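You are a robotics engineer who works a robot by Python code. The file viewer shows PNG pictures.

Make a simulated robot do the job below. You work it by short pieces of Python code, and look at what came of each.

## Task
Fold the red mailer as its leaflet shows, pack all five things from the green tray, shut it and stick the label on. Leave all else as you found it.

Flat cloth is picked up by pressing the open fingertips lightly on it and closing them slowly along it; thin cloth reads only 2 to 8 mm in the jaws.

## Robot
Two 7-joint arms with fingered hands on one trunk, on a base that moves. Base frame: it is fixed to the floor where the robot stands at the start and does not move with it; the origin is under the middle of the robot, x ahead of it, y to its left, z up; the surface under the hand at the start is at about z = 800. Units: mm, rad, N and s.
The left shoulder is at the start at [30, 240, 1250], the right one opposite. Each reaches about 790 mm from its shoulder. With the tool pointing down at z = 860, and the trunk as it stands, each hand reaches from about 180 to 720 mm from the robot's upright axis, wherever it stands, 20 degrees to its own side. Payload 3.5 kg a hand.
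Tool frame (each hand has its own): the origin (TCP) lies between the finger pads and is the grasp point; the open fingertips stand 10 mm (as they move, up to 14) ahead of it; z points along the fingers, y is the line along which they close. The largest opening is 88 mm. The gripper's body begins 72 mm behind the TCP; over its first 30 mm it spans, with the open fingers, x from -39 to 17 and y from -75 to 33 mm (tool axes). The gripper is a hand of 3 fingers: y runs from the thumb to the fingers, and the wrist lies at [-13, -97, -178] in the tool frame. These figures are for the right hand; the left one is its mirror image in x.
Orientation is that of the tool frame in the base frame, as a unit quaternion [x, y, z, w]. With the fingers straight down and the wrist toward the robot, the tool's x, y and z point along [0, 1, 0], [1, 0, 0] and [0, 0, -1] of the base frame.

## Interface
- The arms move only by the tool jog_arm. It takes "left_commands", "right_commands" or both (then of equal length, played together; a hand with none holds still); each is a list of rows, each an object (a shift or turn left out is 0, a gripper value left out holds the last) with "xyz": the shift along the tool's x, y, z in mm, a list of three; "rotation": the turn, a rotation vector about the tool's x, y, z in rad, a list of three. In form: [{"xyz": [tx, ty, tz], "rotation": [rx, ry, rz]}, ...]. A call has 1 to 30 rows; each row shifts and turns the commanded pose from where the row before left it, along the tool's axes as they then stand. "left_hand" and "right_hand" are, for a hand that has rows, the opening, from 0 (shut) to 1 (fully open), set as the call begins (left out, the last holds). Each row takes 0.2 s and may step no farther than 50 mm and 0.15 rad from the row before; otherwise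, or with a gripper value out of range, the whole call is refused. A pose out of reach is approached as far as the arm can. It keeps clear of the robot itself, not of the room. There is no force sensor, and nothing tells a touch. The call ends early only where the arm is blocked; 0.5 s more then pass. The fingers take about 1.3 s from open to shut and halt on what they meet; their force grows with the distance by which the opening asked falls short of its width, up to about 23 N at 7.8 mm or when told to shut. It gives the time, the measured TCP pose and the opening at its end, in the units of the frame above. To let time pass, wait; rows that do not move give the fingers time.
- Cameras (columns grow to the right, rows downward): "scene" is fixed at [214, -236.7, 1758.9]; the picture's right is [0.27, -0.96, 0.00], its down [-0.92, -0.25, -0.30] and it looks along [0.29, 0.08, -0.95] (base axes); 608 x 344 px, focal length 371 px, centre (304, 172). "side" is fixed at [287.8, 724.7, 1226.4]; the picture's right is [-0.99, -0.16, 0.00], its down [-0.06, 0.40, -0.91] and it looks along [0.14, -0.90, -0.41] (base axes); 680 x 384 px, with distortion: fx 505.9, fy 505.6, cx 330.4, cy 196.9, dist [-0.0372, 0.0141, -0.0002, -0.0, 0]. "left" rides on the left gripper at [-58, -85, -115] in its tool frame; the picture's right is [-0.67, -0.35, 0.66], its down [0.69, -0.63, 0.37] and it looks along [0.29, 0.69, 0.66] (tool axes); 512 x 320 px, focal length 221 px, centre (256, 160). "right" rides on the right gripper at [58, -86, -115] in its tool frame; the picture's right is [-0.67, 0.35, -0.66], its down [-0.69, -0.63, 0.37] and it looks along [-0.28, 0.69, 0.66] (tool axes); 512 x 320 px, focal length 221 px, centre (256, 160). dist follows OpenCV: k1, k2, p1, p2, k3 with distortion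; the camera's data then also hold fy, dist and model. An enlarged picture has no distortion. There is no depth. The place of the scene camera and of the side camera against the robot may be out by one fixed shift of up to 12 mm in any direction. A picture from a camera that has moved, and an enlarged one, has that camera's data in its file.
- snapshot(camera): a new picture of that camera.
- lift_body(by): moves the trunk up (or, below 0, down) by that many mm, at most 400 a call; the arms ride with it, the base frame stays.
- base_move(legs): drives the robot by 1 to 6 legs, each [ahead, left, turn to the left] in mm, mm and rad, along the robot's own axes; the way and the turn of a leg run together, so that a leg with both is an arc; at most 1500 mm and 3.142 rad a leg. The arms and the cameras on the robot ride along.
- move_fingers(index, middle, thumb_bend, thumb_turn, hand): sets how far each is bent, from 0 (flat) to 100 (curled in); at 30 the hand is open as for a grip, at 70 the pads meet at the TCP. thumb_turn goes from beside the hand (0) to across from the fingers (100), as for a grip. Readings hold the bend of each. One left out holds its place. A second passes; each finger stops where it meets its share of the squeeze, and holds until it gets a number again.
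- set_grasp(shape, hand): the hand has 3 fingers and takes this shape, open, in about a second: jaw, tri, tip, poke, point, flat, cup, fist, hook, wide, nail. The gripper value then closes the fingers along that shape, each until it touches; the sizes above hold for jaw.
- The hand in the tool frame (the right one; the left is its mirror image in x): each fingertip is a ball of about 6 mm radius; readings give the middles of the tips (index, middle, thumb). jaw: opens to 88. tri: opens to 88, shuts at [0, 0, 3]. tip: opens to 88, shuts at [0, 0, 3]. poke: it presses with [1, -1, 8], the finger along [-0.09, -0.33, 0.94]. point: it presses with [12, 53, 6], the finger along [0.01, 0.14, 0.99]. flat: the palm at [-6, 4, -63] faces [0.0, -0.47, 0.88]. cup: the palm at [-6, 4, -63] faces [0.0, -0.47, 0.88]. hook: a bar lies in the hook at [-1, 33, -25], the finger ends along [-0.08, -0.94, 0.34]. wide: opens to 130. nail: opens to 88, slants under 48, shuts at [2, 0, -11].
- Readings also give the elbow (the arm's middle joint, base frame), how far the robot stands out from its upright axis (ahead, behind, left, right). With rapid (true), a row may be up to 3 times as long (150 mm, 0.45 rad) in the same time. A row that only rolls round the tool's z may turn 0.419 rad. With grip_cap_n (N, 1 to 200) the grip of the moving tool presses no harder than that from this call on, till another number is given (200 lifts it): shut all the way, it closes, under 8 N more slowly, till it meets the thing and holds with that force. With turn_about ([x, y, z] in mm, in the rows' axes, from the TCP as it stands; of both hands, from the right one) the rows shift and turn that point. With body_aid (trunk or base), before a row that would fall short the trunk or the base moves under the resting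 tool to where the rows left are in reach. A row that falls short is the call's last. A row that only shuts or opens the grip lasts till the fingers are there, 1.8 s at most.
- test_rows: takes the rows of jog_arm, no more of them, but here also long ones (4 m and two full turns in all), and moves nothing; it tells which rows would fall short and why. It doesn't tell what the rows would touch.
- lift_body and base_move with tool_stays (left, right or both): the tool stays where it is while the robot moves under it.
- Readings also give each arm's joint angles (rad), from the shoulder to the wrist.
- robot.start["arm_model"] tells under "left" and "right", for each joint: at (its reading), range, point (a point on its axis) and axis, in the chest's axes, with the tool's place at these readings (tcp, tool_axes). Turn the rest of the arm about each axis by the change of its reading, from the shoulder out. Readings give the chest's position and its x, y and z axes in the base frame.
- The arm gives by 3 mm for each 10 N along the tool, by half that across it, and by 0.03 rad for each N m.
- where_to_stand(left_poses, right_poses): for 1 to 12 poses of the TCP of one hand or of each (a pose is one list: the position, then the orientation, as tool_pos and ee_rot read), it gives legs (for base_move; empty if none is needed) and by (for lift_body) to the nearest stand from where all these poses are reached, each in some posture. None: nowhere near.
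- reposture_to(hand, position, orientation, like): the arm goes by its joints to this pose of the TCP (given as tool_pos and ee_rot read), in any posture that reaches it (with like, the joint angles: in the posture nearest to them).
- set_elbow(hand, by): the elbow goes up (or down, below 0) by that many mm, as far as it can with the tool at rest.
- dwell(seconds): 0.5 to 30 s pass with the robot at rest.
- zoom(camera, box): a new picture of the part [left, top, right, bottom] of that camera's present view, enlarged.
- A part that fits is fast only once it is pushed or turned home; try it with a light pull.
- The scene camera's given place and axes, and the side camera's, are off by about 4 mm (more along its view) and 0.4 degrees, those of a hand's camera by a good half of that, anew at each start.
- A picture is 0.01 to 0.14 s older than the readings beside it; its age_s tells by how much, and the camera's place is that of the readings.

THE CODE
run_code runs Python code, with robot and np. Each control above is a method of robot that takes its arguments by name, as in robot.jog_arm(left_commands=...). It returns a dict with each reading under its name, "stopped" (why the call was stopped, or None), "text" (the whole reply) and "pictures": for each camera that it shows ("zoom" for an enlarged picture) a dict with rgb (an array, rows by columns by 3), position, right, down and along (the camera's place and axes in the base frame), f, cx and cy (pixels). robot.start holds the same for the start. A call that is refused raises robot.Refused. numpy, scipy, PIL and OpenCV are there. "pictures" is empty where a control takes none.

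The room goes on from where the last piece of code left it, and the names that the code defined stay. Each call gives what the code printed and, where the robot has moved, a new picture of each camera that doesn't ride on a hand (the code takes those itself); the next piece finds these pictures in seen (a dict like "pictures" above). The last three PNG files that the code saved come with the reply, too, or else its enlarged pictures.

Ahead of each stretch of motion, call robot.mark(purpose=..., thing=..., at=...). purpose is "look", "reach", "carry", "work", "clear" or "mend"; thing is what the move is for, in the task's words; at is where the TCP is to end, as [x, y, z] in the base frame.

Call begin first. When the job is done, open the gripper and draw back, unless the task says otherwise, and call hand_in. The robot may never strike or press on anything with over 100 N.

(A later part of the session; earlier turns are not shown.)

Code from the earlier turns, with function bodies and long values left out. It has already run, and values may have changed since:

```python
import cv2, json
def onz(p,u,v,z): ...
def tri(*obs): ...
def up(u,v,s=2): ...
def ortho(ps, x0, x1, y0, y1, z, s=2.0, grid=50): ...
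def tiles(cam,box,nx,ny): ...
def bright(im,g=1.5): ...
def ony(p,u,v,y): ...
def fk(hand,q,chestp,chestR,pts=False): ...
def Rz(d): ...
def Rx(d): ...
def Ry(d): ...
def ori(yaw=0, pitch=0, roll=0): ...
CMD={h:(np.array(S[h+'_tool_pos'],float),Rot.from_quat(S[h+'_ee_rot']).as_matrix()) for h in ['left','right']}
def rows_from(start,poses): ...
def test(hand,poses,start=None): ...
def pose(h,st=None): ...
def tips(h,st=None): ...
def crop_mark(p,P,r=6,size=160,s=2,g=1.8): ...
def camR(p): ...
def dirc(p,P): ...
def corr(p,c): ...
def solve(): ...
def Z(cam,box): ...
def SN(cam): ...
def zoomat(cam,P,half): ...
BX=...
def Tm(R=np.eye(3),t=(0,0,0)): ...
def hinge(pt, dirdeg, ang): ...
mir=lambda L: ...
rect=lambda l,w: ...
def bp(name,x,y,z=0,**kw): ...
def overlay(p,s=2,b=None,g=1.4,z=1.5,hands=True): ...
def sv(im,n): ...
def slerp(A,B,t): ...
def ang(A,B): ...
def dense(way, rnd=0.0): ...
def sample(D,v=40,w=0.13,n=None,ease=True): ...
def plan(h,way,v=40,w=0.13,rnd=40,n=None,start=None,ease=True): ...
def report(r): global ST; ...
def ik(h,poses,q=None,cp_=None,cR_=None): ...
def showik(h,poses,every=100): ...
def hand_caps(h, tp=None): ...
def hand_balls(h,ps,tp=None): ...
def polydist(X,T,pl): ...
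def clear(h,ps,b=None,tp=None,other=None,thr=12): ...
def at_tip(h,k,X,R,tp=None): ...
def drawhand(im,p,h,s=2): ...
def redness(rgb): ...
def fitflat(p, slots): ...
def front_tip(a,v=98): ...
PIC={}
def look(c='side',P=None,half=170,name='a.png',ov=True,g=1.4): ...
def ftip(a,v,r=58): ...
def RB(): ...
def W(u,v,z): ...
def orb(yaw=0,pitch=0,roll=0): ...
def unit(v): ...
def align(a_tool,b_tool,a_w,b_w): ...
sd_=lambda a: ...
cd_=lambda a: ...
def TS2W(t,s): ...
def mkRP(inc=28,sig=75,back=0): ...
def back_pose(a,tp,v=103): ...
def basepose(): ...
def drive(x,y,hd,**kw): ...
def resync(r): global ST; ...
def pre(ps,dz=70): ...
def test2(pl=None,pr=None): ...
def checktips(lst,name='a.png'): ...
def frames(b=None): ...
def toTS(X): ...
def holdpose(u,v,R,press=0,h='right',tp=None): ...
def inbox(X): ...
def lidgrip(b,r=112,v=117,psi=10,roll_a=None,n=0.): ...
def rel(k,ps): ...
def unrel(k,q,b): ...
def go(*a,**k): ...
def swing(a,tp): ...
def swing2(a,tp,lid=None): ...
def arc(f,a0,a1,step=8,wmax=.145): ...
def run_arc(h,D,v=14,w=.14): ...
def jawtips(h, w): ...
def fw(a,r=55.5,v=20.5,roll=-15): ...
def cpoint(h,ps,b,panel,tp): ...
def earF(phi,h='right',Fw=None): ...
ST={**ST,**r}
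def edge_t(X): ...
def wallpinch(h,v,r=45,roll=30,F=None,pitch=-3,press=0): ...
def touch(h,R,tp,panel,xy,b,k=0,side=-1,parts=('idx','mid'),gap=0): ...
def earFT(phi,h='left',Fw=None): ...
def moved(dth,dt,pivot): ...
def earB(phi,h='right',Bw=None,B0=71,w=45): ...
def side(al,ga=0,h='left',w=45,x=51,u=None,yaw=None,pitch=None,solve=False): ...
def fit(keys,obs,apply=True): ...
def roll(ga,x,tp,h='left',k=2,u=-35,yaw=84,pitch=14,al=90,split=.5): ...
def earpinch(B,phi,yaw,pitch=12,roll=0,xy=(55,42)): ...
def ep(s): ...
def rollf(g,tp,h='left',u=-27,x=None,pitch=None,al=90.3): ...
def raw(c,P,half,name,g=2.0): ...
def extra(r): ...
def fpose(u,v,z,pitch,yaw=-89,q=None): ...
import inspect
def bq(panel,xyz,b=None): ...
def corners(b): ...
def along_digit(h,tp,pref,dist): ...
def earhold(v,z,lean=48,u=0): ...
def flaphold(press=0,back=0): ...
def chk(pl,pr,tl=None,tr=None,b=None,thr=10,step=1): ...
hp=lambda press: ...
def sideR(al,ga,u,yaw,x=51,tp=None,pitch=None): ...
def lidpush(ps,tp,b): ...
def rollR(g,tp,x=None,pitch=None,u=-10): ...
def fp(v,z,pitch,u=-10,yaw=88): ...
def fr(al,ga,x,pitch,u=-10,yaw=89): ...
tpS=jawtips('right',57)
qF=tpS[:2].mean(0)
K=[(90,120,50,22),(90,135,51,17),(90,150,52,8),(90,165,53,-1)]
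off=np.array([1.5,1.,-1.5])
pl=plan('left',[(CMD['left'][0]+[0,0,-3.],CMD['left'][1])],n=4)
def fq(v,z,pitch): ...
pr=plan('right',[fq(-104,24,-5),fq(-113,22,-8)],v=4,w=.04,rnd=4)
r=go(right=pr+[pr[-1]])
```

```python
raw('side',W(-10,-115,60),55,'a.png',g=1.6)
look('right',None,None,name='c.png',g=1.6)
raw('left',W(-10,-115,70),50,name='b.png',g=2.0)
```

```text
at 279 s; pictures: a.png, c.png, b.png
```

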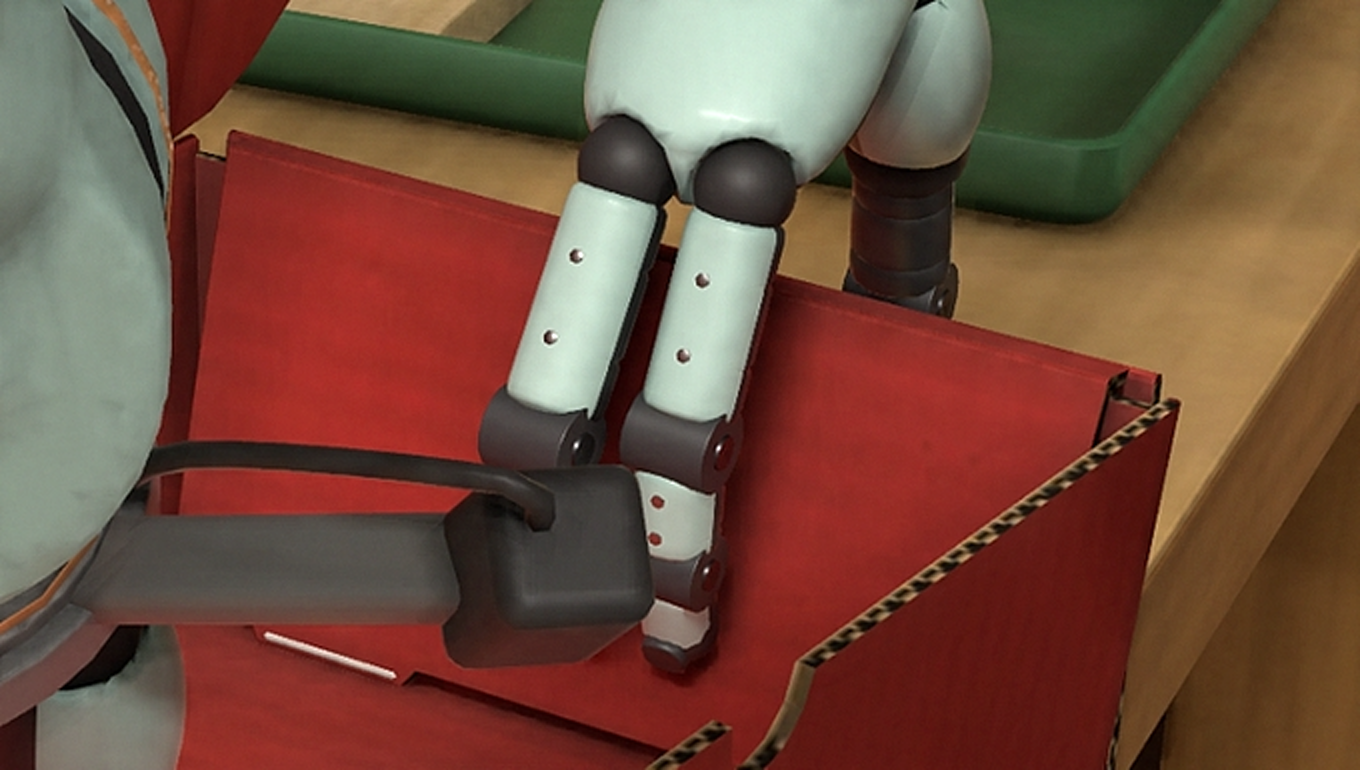

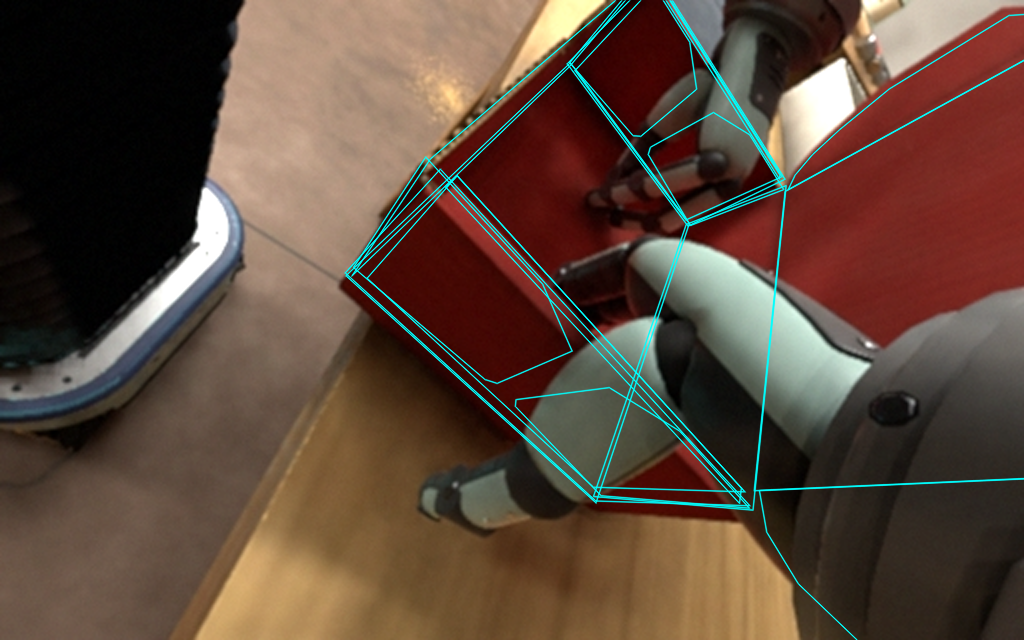

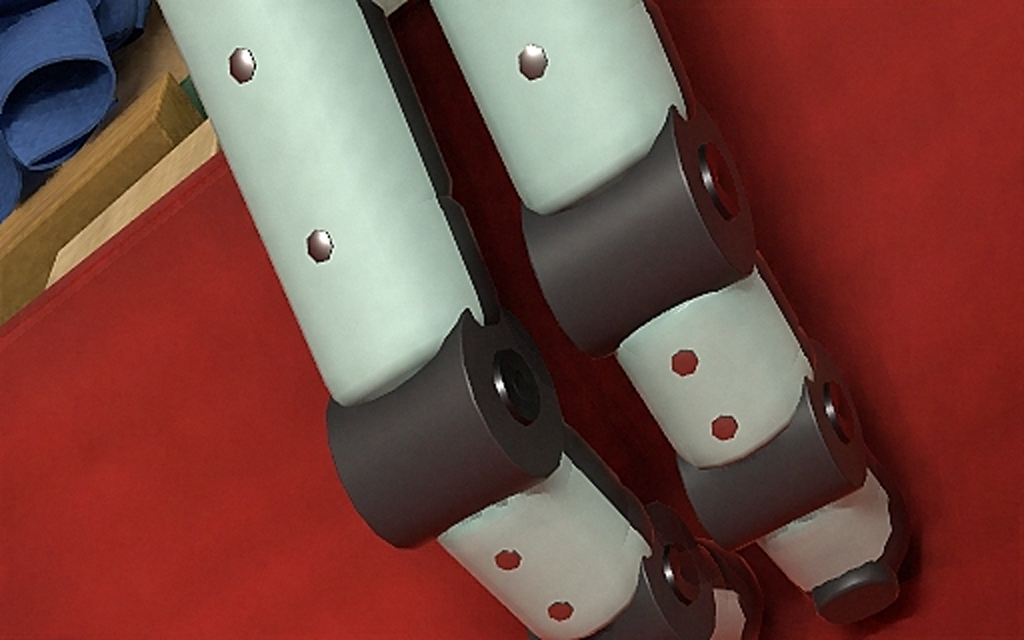

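```python
pr=plan('right',[fq(-113,31,-8)],v=2.2)
robot.mark(purpose='work',thing='right inner wall of the mailer (tabs into slots)',at=np.round(pr[-1][0],0).tolist())
r=go(right=pr+[pr[-1]]);extra(r)
print([np.round(inbox(t),1).tolist() for t in tips('right')])
look('scene',W(0,-100,70),90,'a.png',g=1.8)
raw('left',W(0,-115,10),70,name='b.png',g=2.0)
```

```text
left pos [329.3 -15.  810.7] err [ 0.6 -1.7  8.7] rot [-0.009, -0.006, -0.008] w 0.0 bend [72.0, 73.0, 74.0, 100.0] elbow [371.9, 301.8, 1182.9]
right pos [ 233.4 -159.3  839.8] err [-0.2  1.8  1.2] rot [-0.007, -0.002, 0.002] w 54.6 bend [46.0, 46.0, 45.0, 99.0] elbow [111.0, -326.4, 1282.8]
t 280.4 chest [-73.6, 108.9, 1177.5]
[]
[[-17.2, -112.1, 31.3], [-3.0, -111.3, 32.3], [-13.3, -179.2, 43.1]]
at 280 s; pictures: scene, side, a.png, b.png
```

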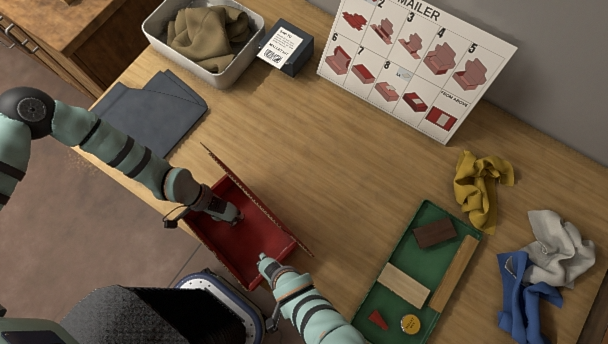

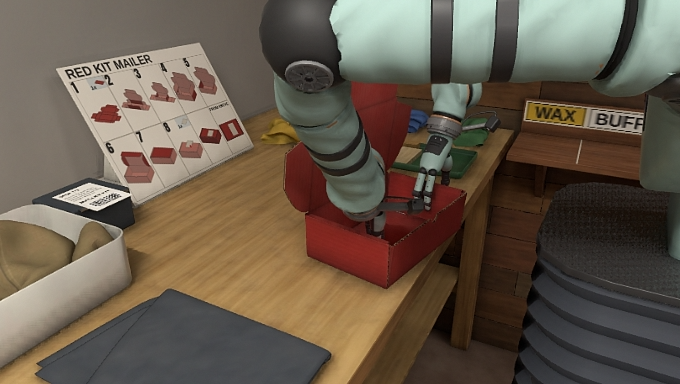

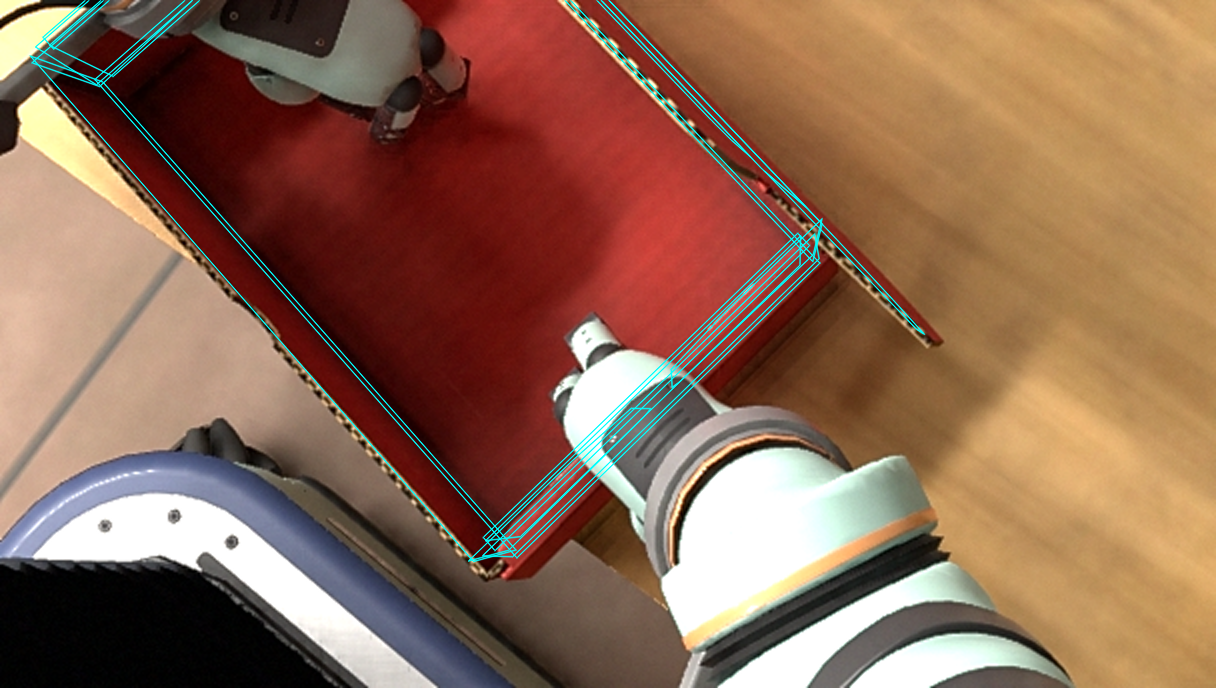

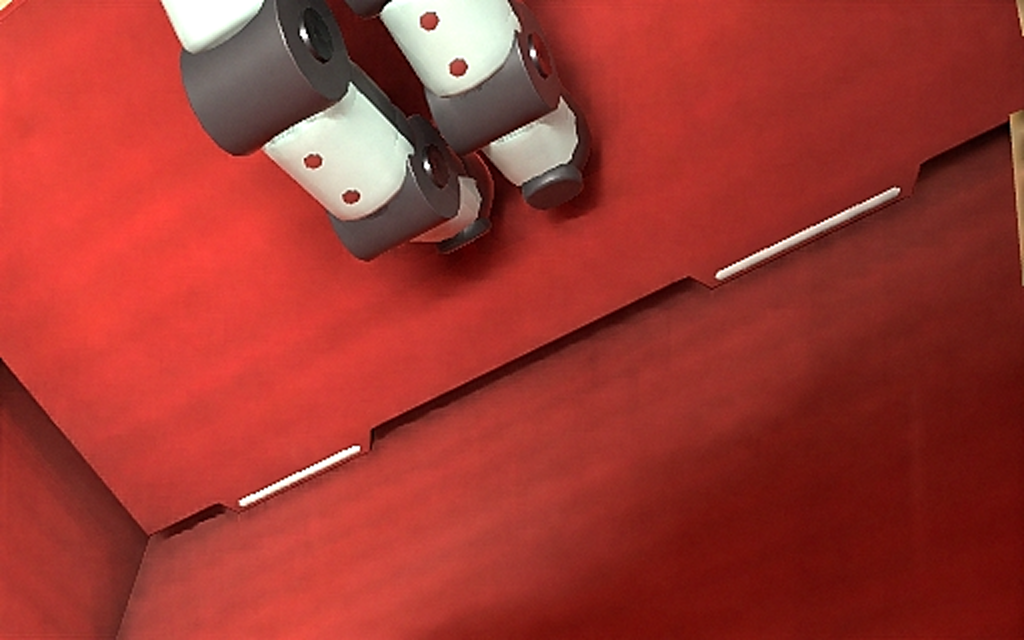

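```python
raw('scene',W(0,-20,50),130,'a.png',g=1.8)
raw('side',W(0,-115,60),70,'c.png',g=1.6)
raw('side',W(20,40,80),190,'d.png',g=1.5)
p=PIC['b']
for uv in((716,287),(903,200),(238,512),(360,452)): print(np.round(inbox(onz(p,*up(*uv),803)),1))
```

```text
[ -26.6 -113.4    3. ]
[ -50.9 -113.5    3. ]
[  55.2 -112.6    3. ]
[  31.1 -113.5    3. ]
at 280 s; pictures: a.png, c.png, d.png
```

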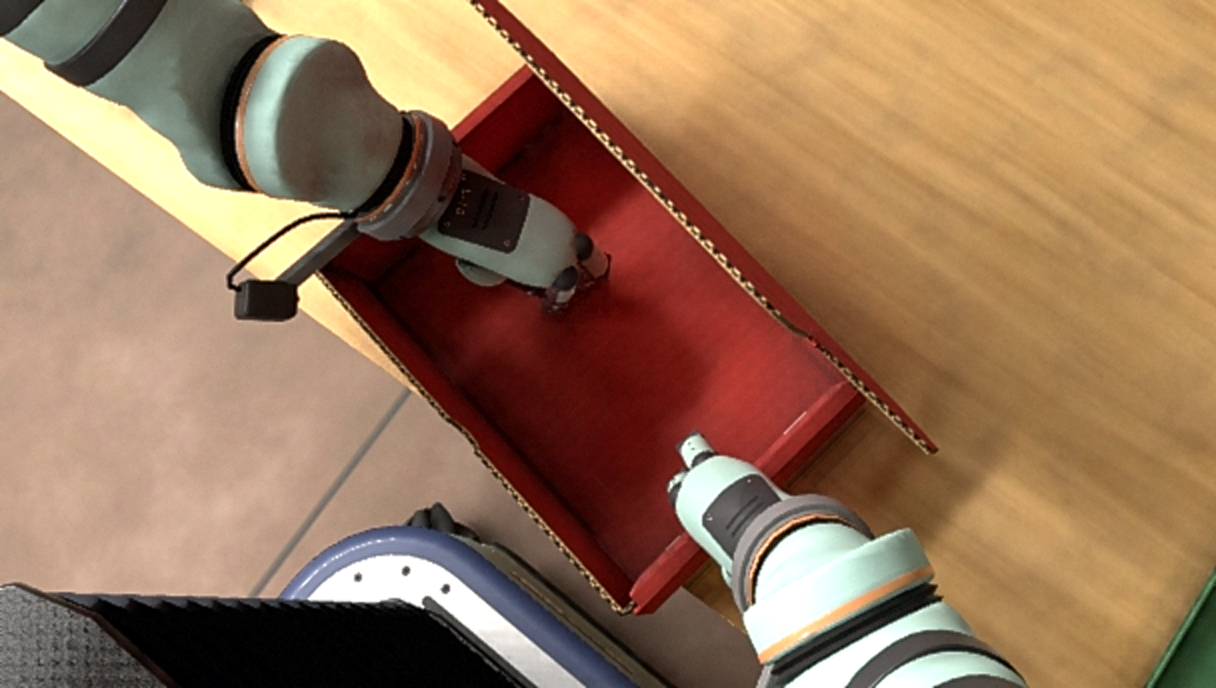

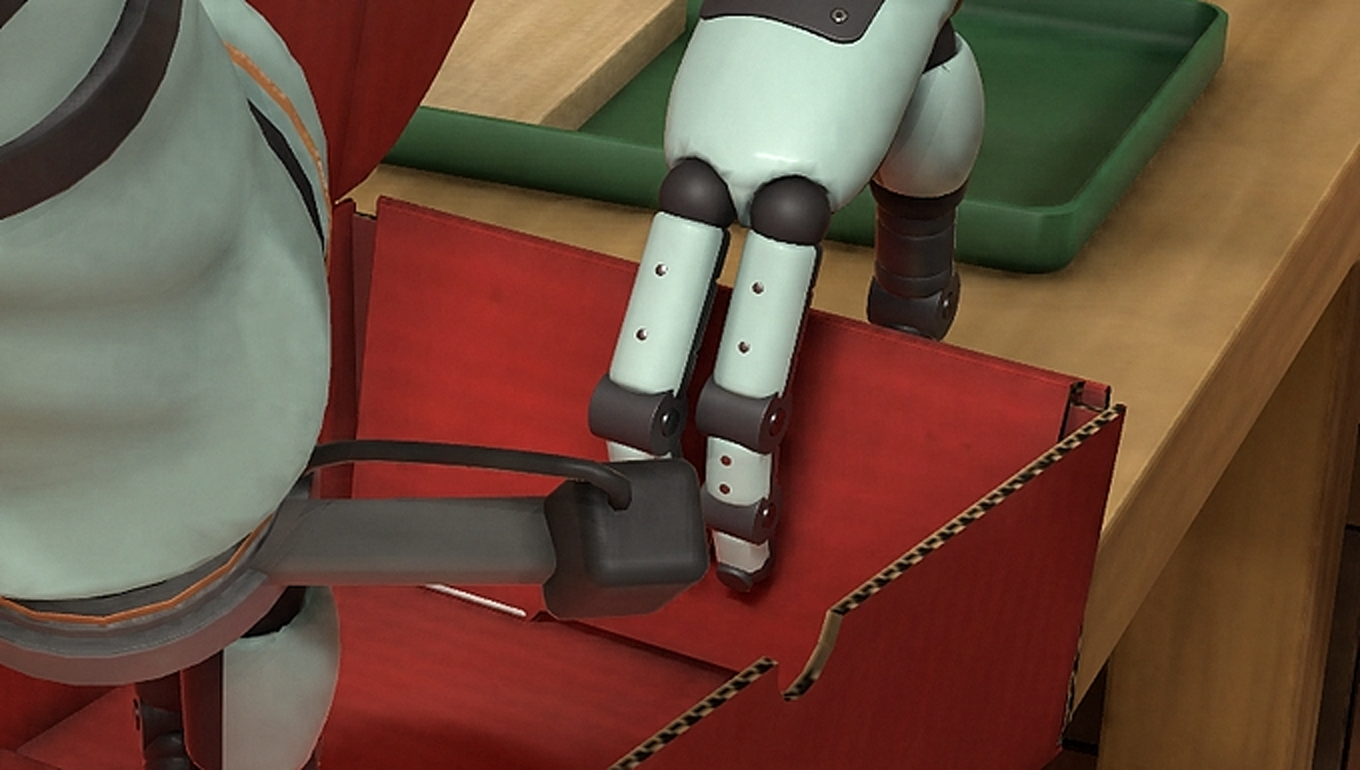

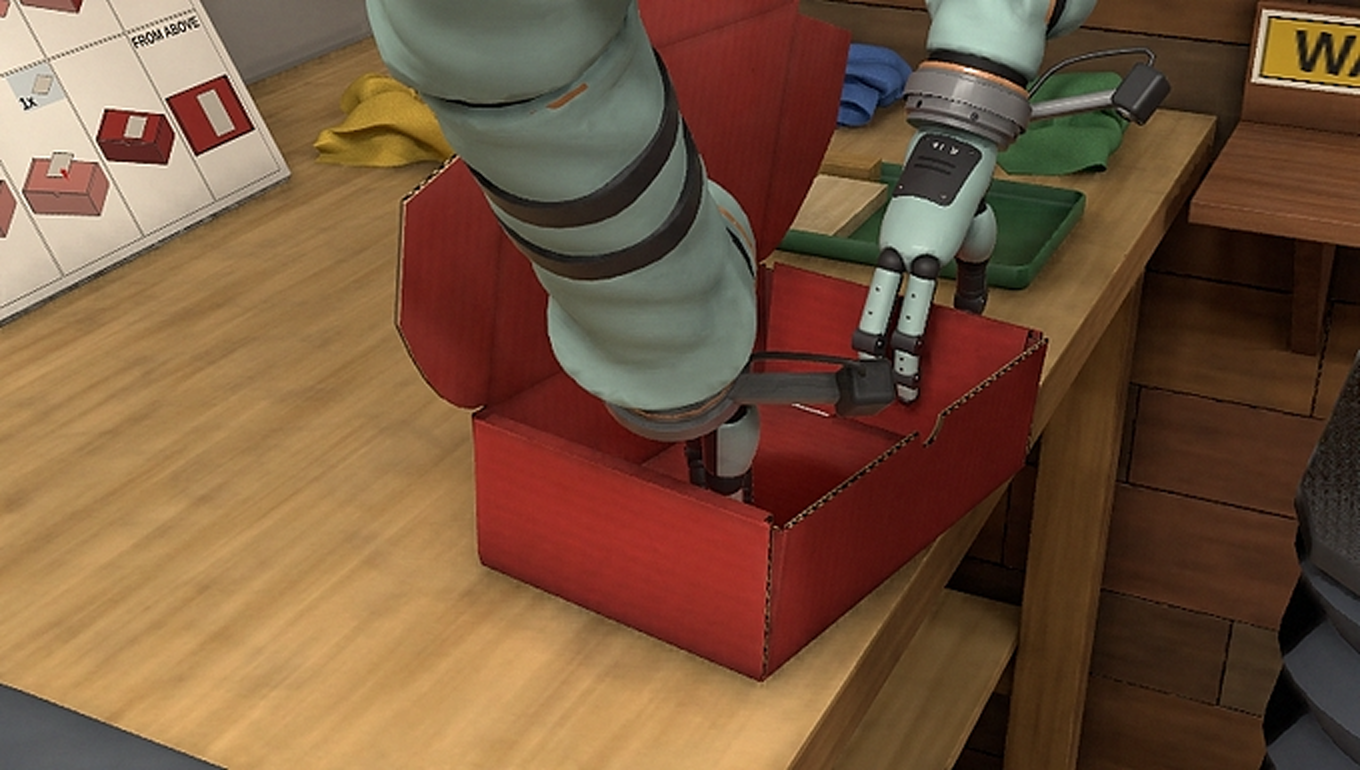

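```python
obs=[('a','F',(73,120.3,0),(620,613)),('a','flR',(63,120,0),(932,452)),
('d','oL',(0,-77.5,-1.5),(481,563)),('d','oL',(0,77.5,-1.5),(763,681)),('d','oL',(74,-77.5,-1.5),(473,416)),('d','F',(73,120.3,0),(1045,337)),('d','flR',(63,120,0),(850,30)),('d','flL',(63,-120,0),(403,203)),('c','B',(73,-120.3,0),(353,203)),('c','oR',(74,-77.5,0),(1109,386)),('a','oR',(74,-77.5,-1.5),(637,614))]
fit(['x','y','th','F','B','lid','oR'],obs)
print([np.round(inbox(t),1).tolist() for t in tips('right')],np.round(inbox(CMD['right'][0]+CMD['right'][1]@qF),1))
p=PIC['b']
for uv in((716,287),(903,200),(238,512),(360,452)): print(np.round(inbox(onz(p,*up(*uv),803)),1))
Lc=CMD['left'];pl=plan('left',[(Lc[0]+[0,0,-4.5],Lc[1])],n=2)
pr=[CMD['right']]*2+plan('right',[fq(-115,33,-8)],v=2.5)
robot.mark(purpose='work',thing='right inner wall of the mailer (tabs into slots)',at=np.round(pr[-1][0],0).tolist())
r=go(left=pl,right=pr+[pr[-1]]);extra(r)
print([np.round(inbox(t),1).tolist() for t in tips('right')])
look('scene',W(0,-100,70),90,'a.png',g=1.8)
raw('left',W(0,-115,10),70,name='b.png',g=2.0)
```

```text
{'x': 313.4, 'y': -48.5, 'th': -0.5215, 'F': 85.8, 'B': 85.7, 'lid': 10.2, 'oR': 89.2} res mm [2.2 0.9 0.5 0.2 2.3 0.9 1.8 1.1 0.1 1.  0.4]
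[[-18.1, -104.8, 31.3], [-4.0, -104.1, 32.3], [-15.0, -171.9, 43.1]] [ -10.2 -104.1   29.5]
[ -27.6 -106.     3. ]
[ -51.8 -105.8    3. ]
[  54.2 -106.1    3. ]
[  30.1 -106.7    3. ]
left pos [329.3 -15.1 810.6] err [ 0.6 -1.8 13.1] rot [-0.015, -0.006, -0.009] w 0.0 bend [72.0, 73.0, 74.0, 100.0] elbow [369.3, 299.7, 1182.4]
right pos [ 228.1 -165.8  841.7] err [-2.1  4.   1.1] rot [-0.007, -0.003, 0.006] w 58.2 bend [42.0, 42.0, 45.0, 99.0] elbow [101.4, -330.8, 1284.2]
t 282.5 chest [-75.0, 111.0, 1178.4]
[]
[[-20.7, -107.3, 34.2], [-6.6, -108.4, 33.5], [-15.8, -180.2, 45.0]]
at 283 s; pictures: scene, side, a.png, b.png
```

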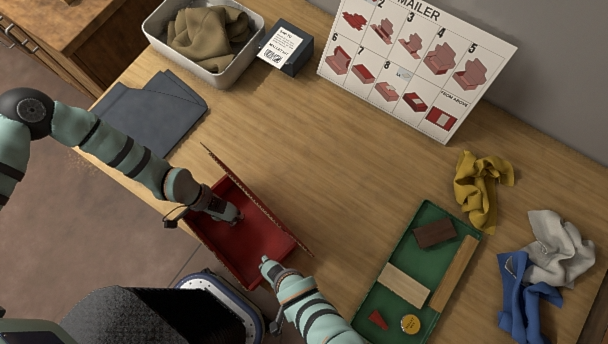

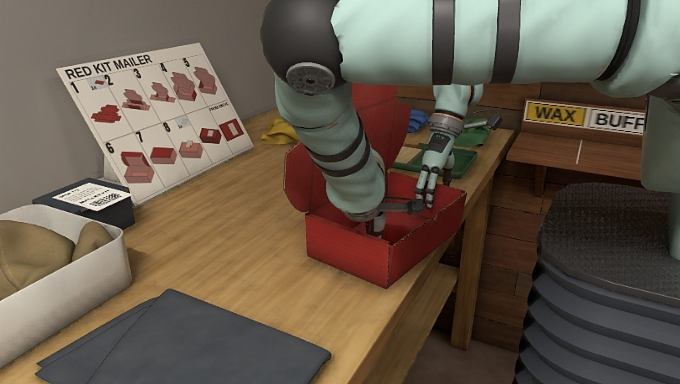

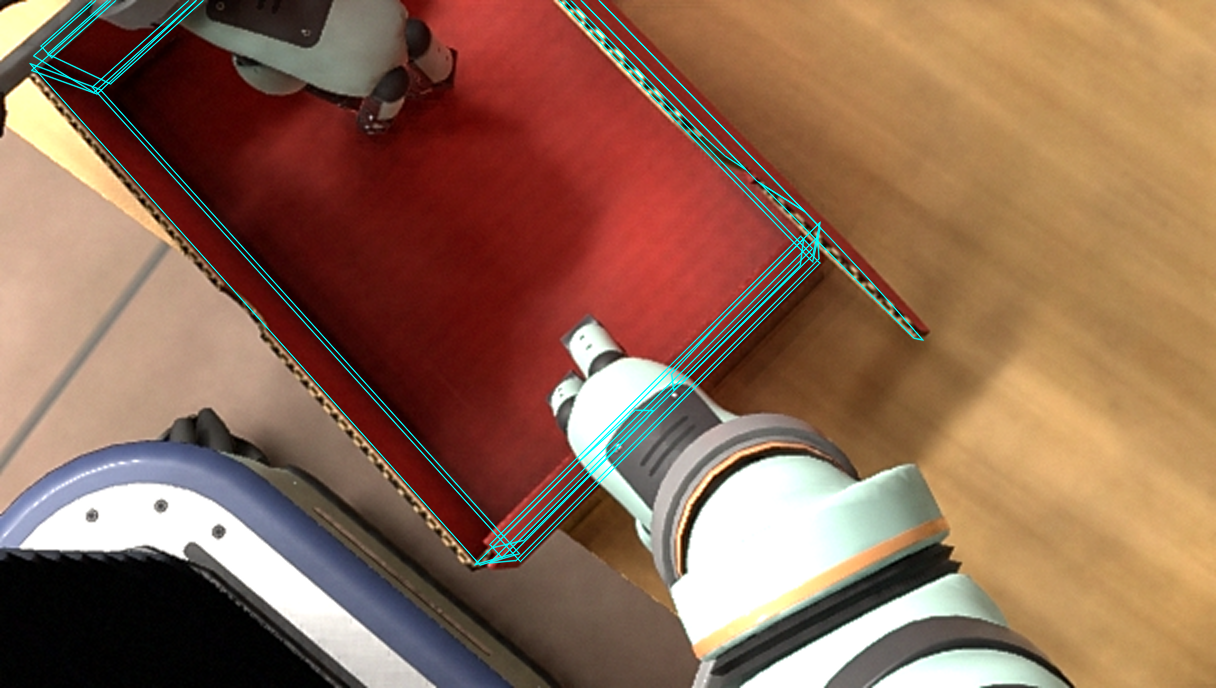

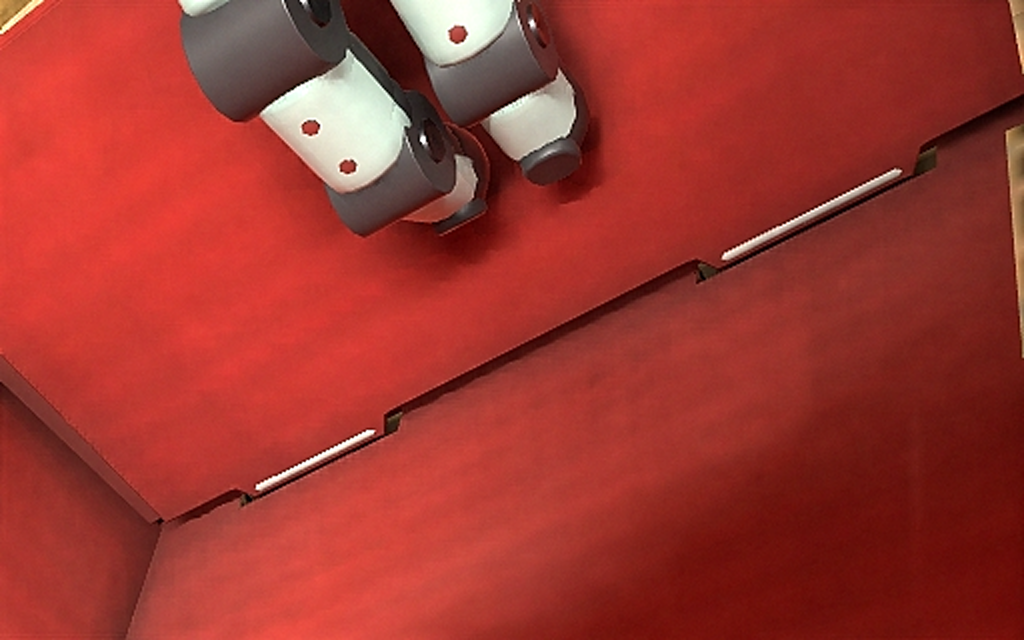

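```python
pr=plan('right',[fq(-114,22,-7),fq(-113.5,15,-6)],v=3.5,rnd=2)
print(clear('right',pr[-1],dict(oR=90,sR=90,iR=90),np.array(ST['right_fingertips']),thr=8))
robot.mark(purpose='work',thing='right side wall of the mailer (press its top down)',at=np.round(pr[-1][0],0).tolist())
r=go(right=pr+[pr[-1]]);extra(r)
print([np.round(inbox(t),1).tolist() for t in tips('right')])
raw('left',W(0,-115,10),70,name='b.png',g=2.0)
raw('side',W(0,-115,60),70,'c.png',g=1.6)
```

```text
base:mid3 5.4; eBR:mid3 6.1; eFR:idx1 2.4; oR:idx1 0.6; sR:idx1 -4.1; iR:idx1 -4.7
left pos [329.2 -15.1 810.6] err [ 0.5 -1.8 13.1] rot [-0.013, -0.008, -0.009] w 0.0 bend [72.0, 73.0, 74.0, 100.0] elbow [369.3, 299.7, 1182.4]
right pos [ 230.5 -166.2  826.6] err [-0.3  2.5  5.2] rot [-0.004, -0.005, 0.006] w 56.5 bend [44.0, 45.0, 45.0, 99.0] elbow [96.9, -342.3, 1261.4]
t 284.9 chest [-76.2, 111.3, 1177.4]
[]
[[-17.7, -109.6, 19.6], [-4.3, -110.5, 19.2], [-13.5, -179.5, 28.5]]
at 285 s; pictures: scene, side, b.png, c.png
```

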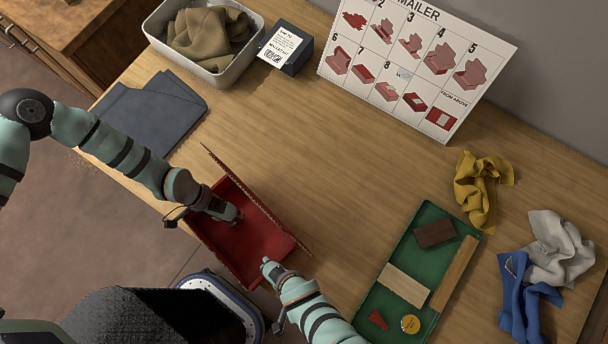

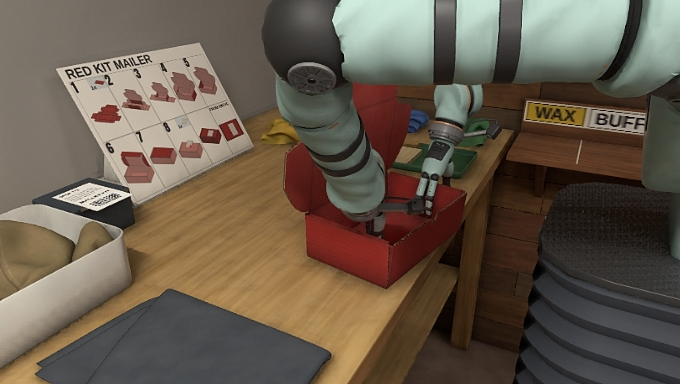

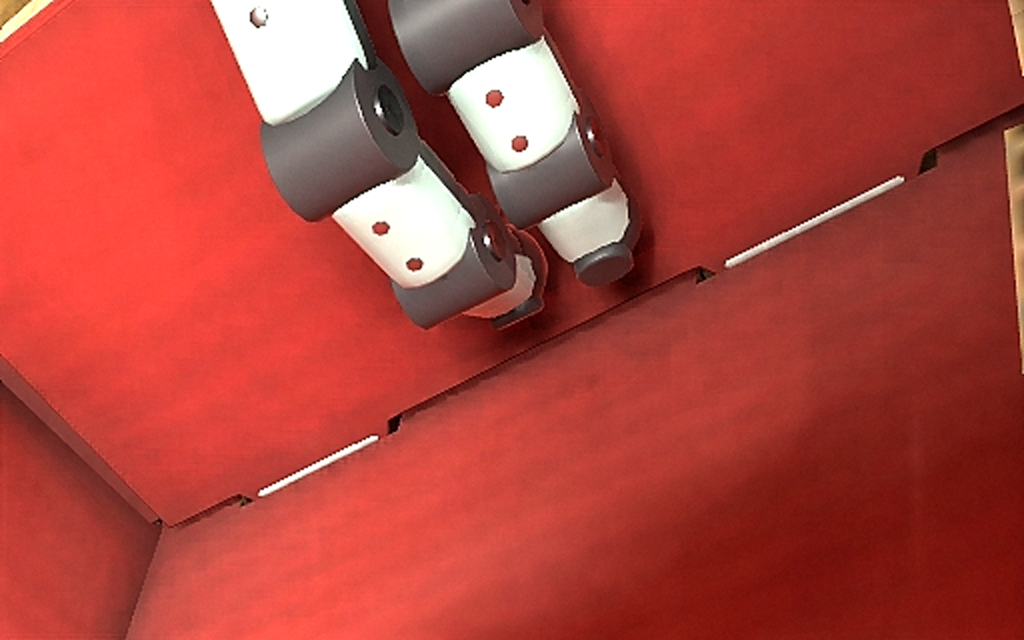

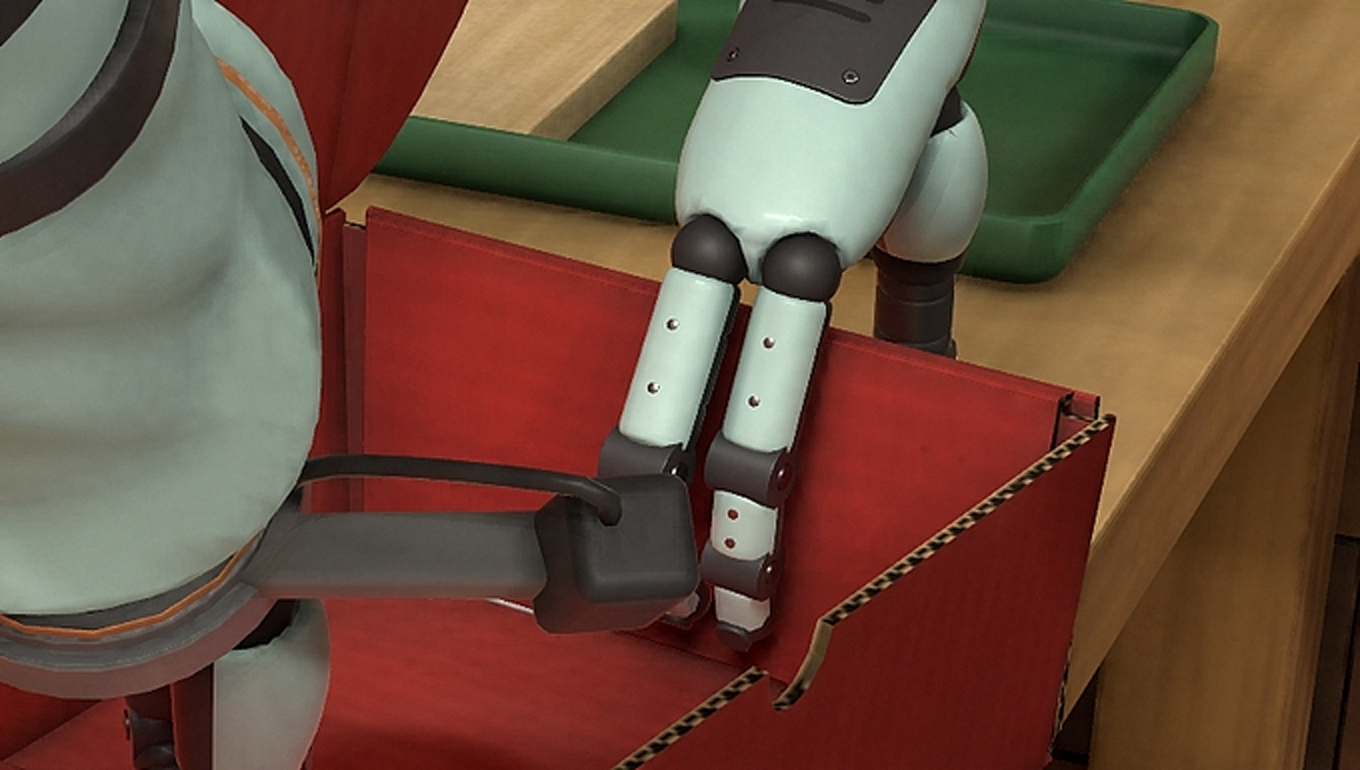

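```python
pr=plan('right',[fq(-112.5,9,-3)],v=2.5,w=.03)
r=go(right=pr+[pr[-1]]);extra(r)
print([np.round(inbox(t),1).tolist() for t in tips('right')])
raw('left',W(0,-115,10),70,name='a.png',g=2.0)
robot.mark(purpose='clear',thing='right side wall of the mailer',at=np.round(fq(-98,40,-4)[0],0).tolist())
pr=plan('right',[fq(-104,18,-4),fq(-98,38,-4)],v=7,rnd=5)
pl=plan('left',[(CMD['left'][0]+[0,0,8.],CMD['left'][1])],n=len(pr))
r=go(left=pl,right=pr);extra(r)
print([np.round(inbox(t),1).tolist() for t in tips('right')])
raw('left',W(0,-115,10),70,name='b.png',g=2.0)
raw('side',W(0,-115,60),70,'c.png',g=1.6)
```

```text
left pos [329.2 -15.  810.6] err [ 0.5 -1.7 13.1] rot [-0.015, -0.008, -0.009] w 0.0 bend [72.0, 73.0, 74.0, 100.0] elbow [375.0, 300.0, 1181.0]
right pos [ 230.1 -164.5  821.5] err [-1.   3.7  7.9] rot [-0.003, 0.003, 0.004] w 55.1 bend [45.0, 45.0, 45.0, 99.0] elbow [89.7, -352.4, 1245.5]
t 286.6 chest [-76.7, 111.3, 1178.6]
[]
[[-19.2, -108.2, 16.6], [-5.5, -108.9, 15.7], [-14.7, -178.2, 21.6]]
left pos [329.5 -15.1 810.8] err [ 0.8 -1.8  5.3] rot [-0.007, -0.006, -0.01] w 0.0 bend [72.0, 73.0, 74.0, 100.0] elbow [371.1, 299.3, 1182.1]
right pos [ 235.8 -157.4  844.7] err [-2.5 -1.9  1.5] rot [-0.001, -0.0, 0.004] w 56.5 bend [44.0, 44.0, 45.0, 99.0] elbow [94.8, -343.2, 1274.0]
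t 289.0 chest [-74.5, 107.6, 1177.7]
[]
[[-17.8, -99.3, 39.3], [-3.3, -98.8, 39.3], [-13.3, -169.2, 45.3]]
at 289 s; pictures: scene, side, a.png, b.png, c.png
```

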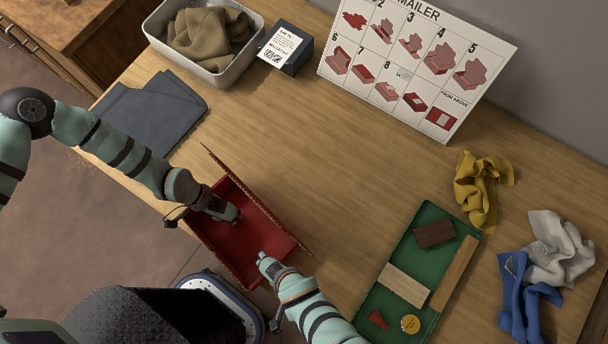

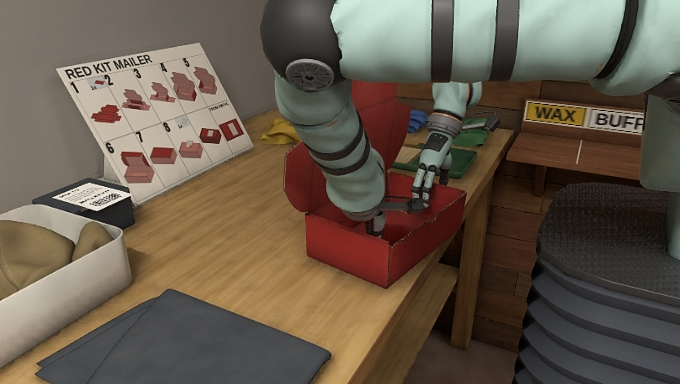

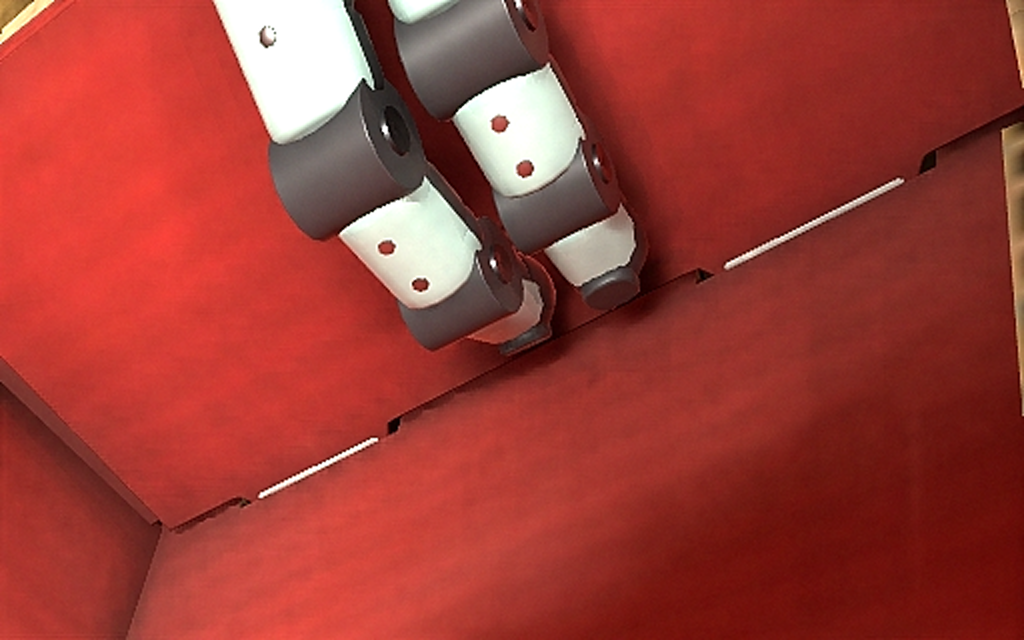

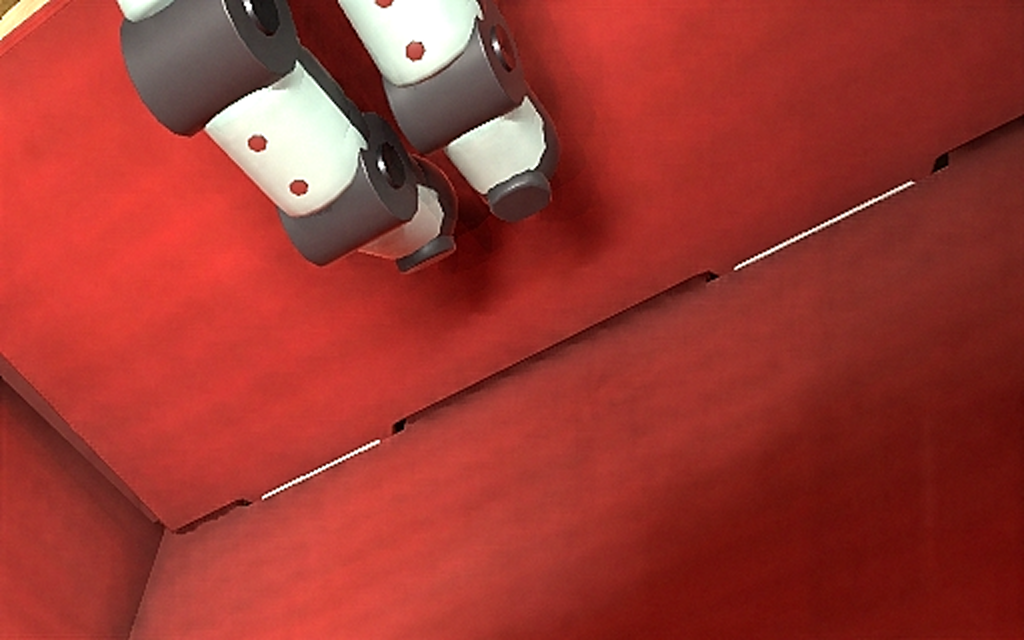

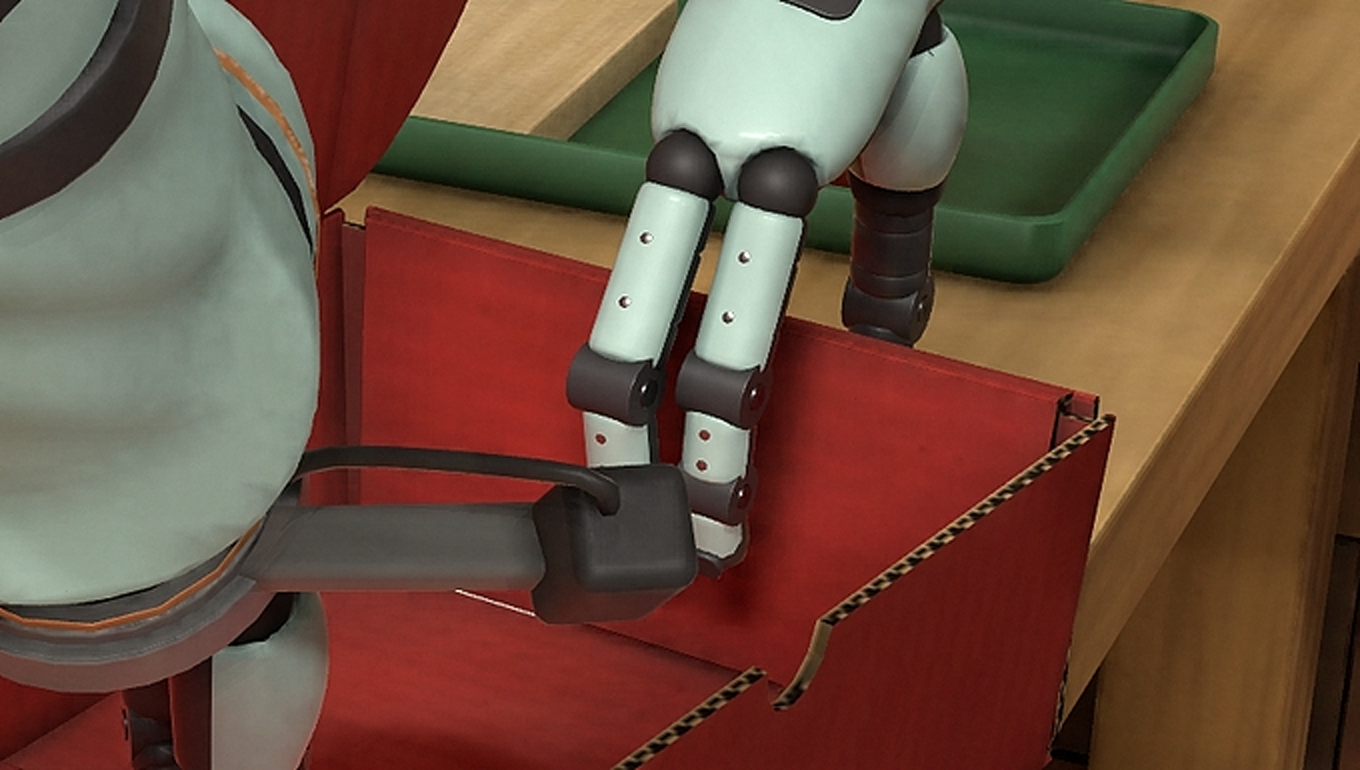

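```python
ps_=SN('side');sv(cv2.resize(bright(ps_['rgb'],1.5),None,fx=2,fy=2,interpolation=cv2.INTER_CUBIC),'a.png');PIC['a']=ps_
raw('scene',np.r_[TS2W(430,-380)[:2],810],150,'b.png',g=1.4)
raw('side',np.r_[TS2W(450,-380)[:2],810],110,'c.png',g=1.5)
print(np.round(toTS(onz(ps_,512,128,800))),np.round(toTS(np.r_[ST['robot x, y, heading'][:2],0])))
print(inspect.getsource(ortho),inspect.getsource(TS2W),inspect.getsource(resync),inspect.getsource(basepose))
```

```text
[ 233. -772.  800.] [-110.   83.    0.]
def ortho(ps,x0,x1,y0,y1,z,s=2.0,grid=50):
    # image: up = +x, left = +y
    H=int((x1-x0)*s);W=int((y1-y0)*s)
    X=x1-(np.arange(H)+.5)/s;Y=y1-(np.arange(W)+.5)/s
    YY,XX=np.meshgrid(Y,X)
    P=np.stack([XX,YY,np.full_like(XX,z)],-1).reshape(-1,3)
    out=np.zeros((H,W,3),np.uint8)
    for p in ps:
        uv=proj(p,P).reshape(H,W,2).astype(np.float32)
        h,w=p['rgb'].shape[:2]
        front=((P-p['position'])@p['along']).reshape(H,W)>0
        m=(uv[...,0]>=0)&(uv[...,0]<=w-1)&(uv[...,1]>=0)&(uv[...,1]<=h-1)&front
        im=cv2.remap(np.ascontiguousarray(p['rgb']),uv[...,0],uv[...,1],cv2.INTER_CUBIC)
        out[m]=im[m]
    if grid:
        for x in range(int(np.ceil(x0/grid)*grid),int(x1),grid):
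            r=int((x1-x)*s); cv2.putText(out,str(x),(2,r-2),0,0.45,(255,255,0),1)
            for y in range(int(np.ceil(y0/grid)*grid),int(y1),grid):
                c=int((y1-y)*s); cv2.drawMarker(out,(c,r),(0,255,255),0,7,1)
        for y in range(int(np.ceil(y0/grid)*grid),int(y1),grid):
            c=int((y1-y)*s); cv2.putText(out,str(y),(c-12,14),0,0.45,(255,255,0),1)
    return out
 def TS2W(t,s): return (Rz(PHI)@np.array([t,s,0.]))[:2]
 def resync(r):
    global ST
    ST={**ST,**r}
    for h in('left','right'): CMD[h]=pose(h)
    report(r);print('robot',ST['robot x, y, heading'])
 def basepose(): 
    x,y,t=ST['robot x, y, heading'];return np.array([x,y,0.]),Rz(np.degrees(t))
at 289 s; pictures: a.png, b.png, c.png
```

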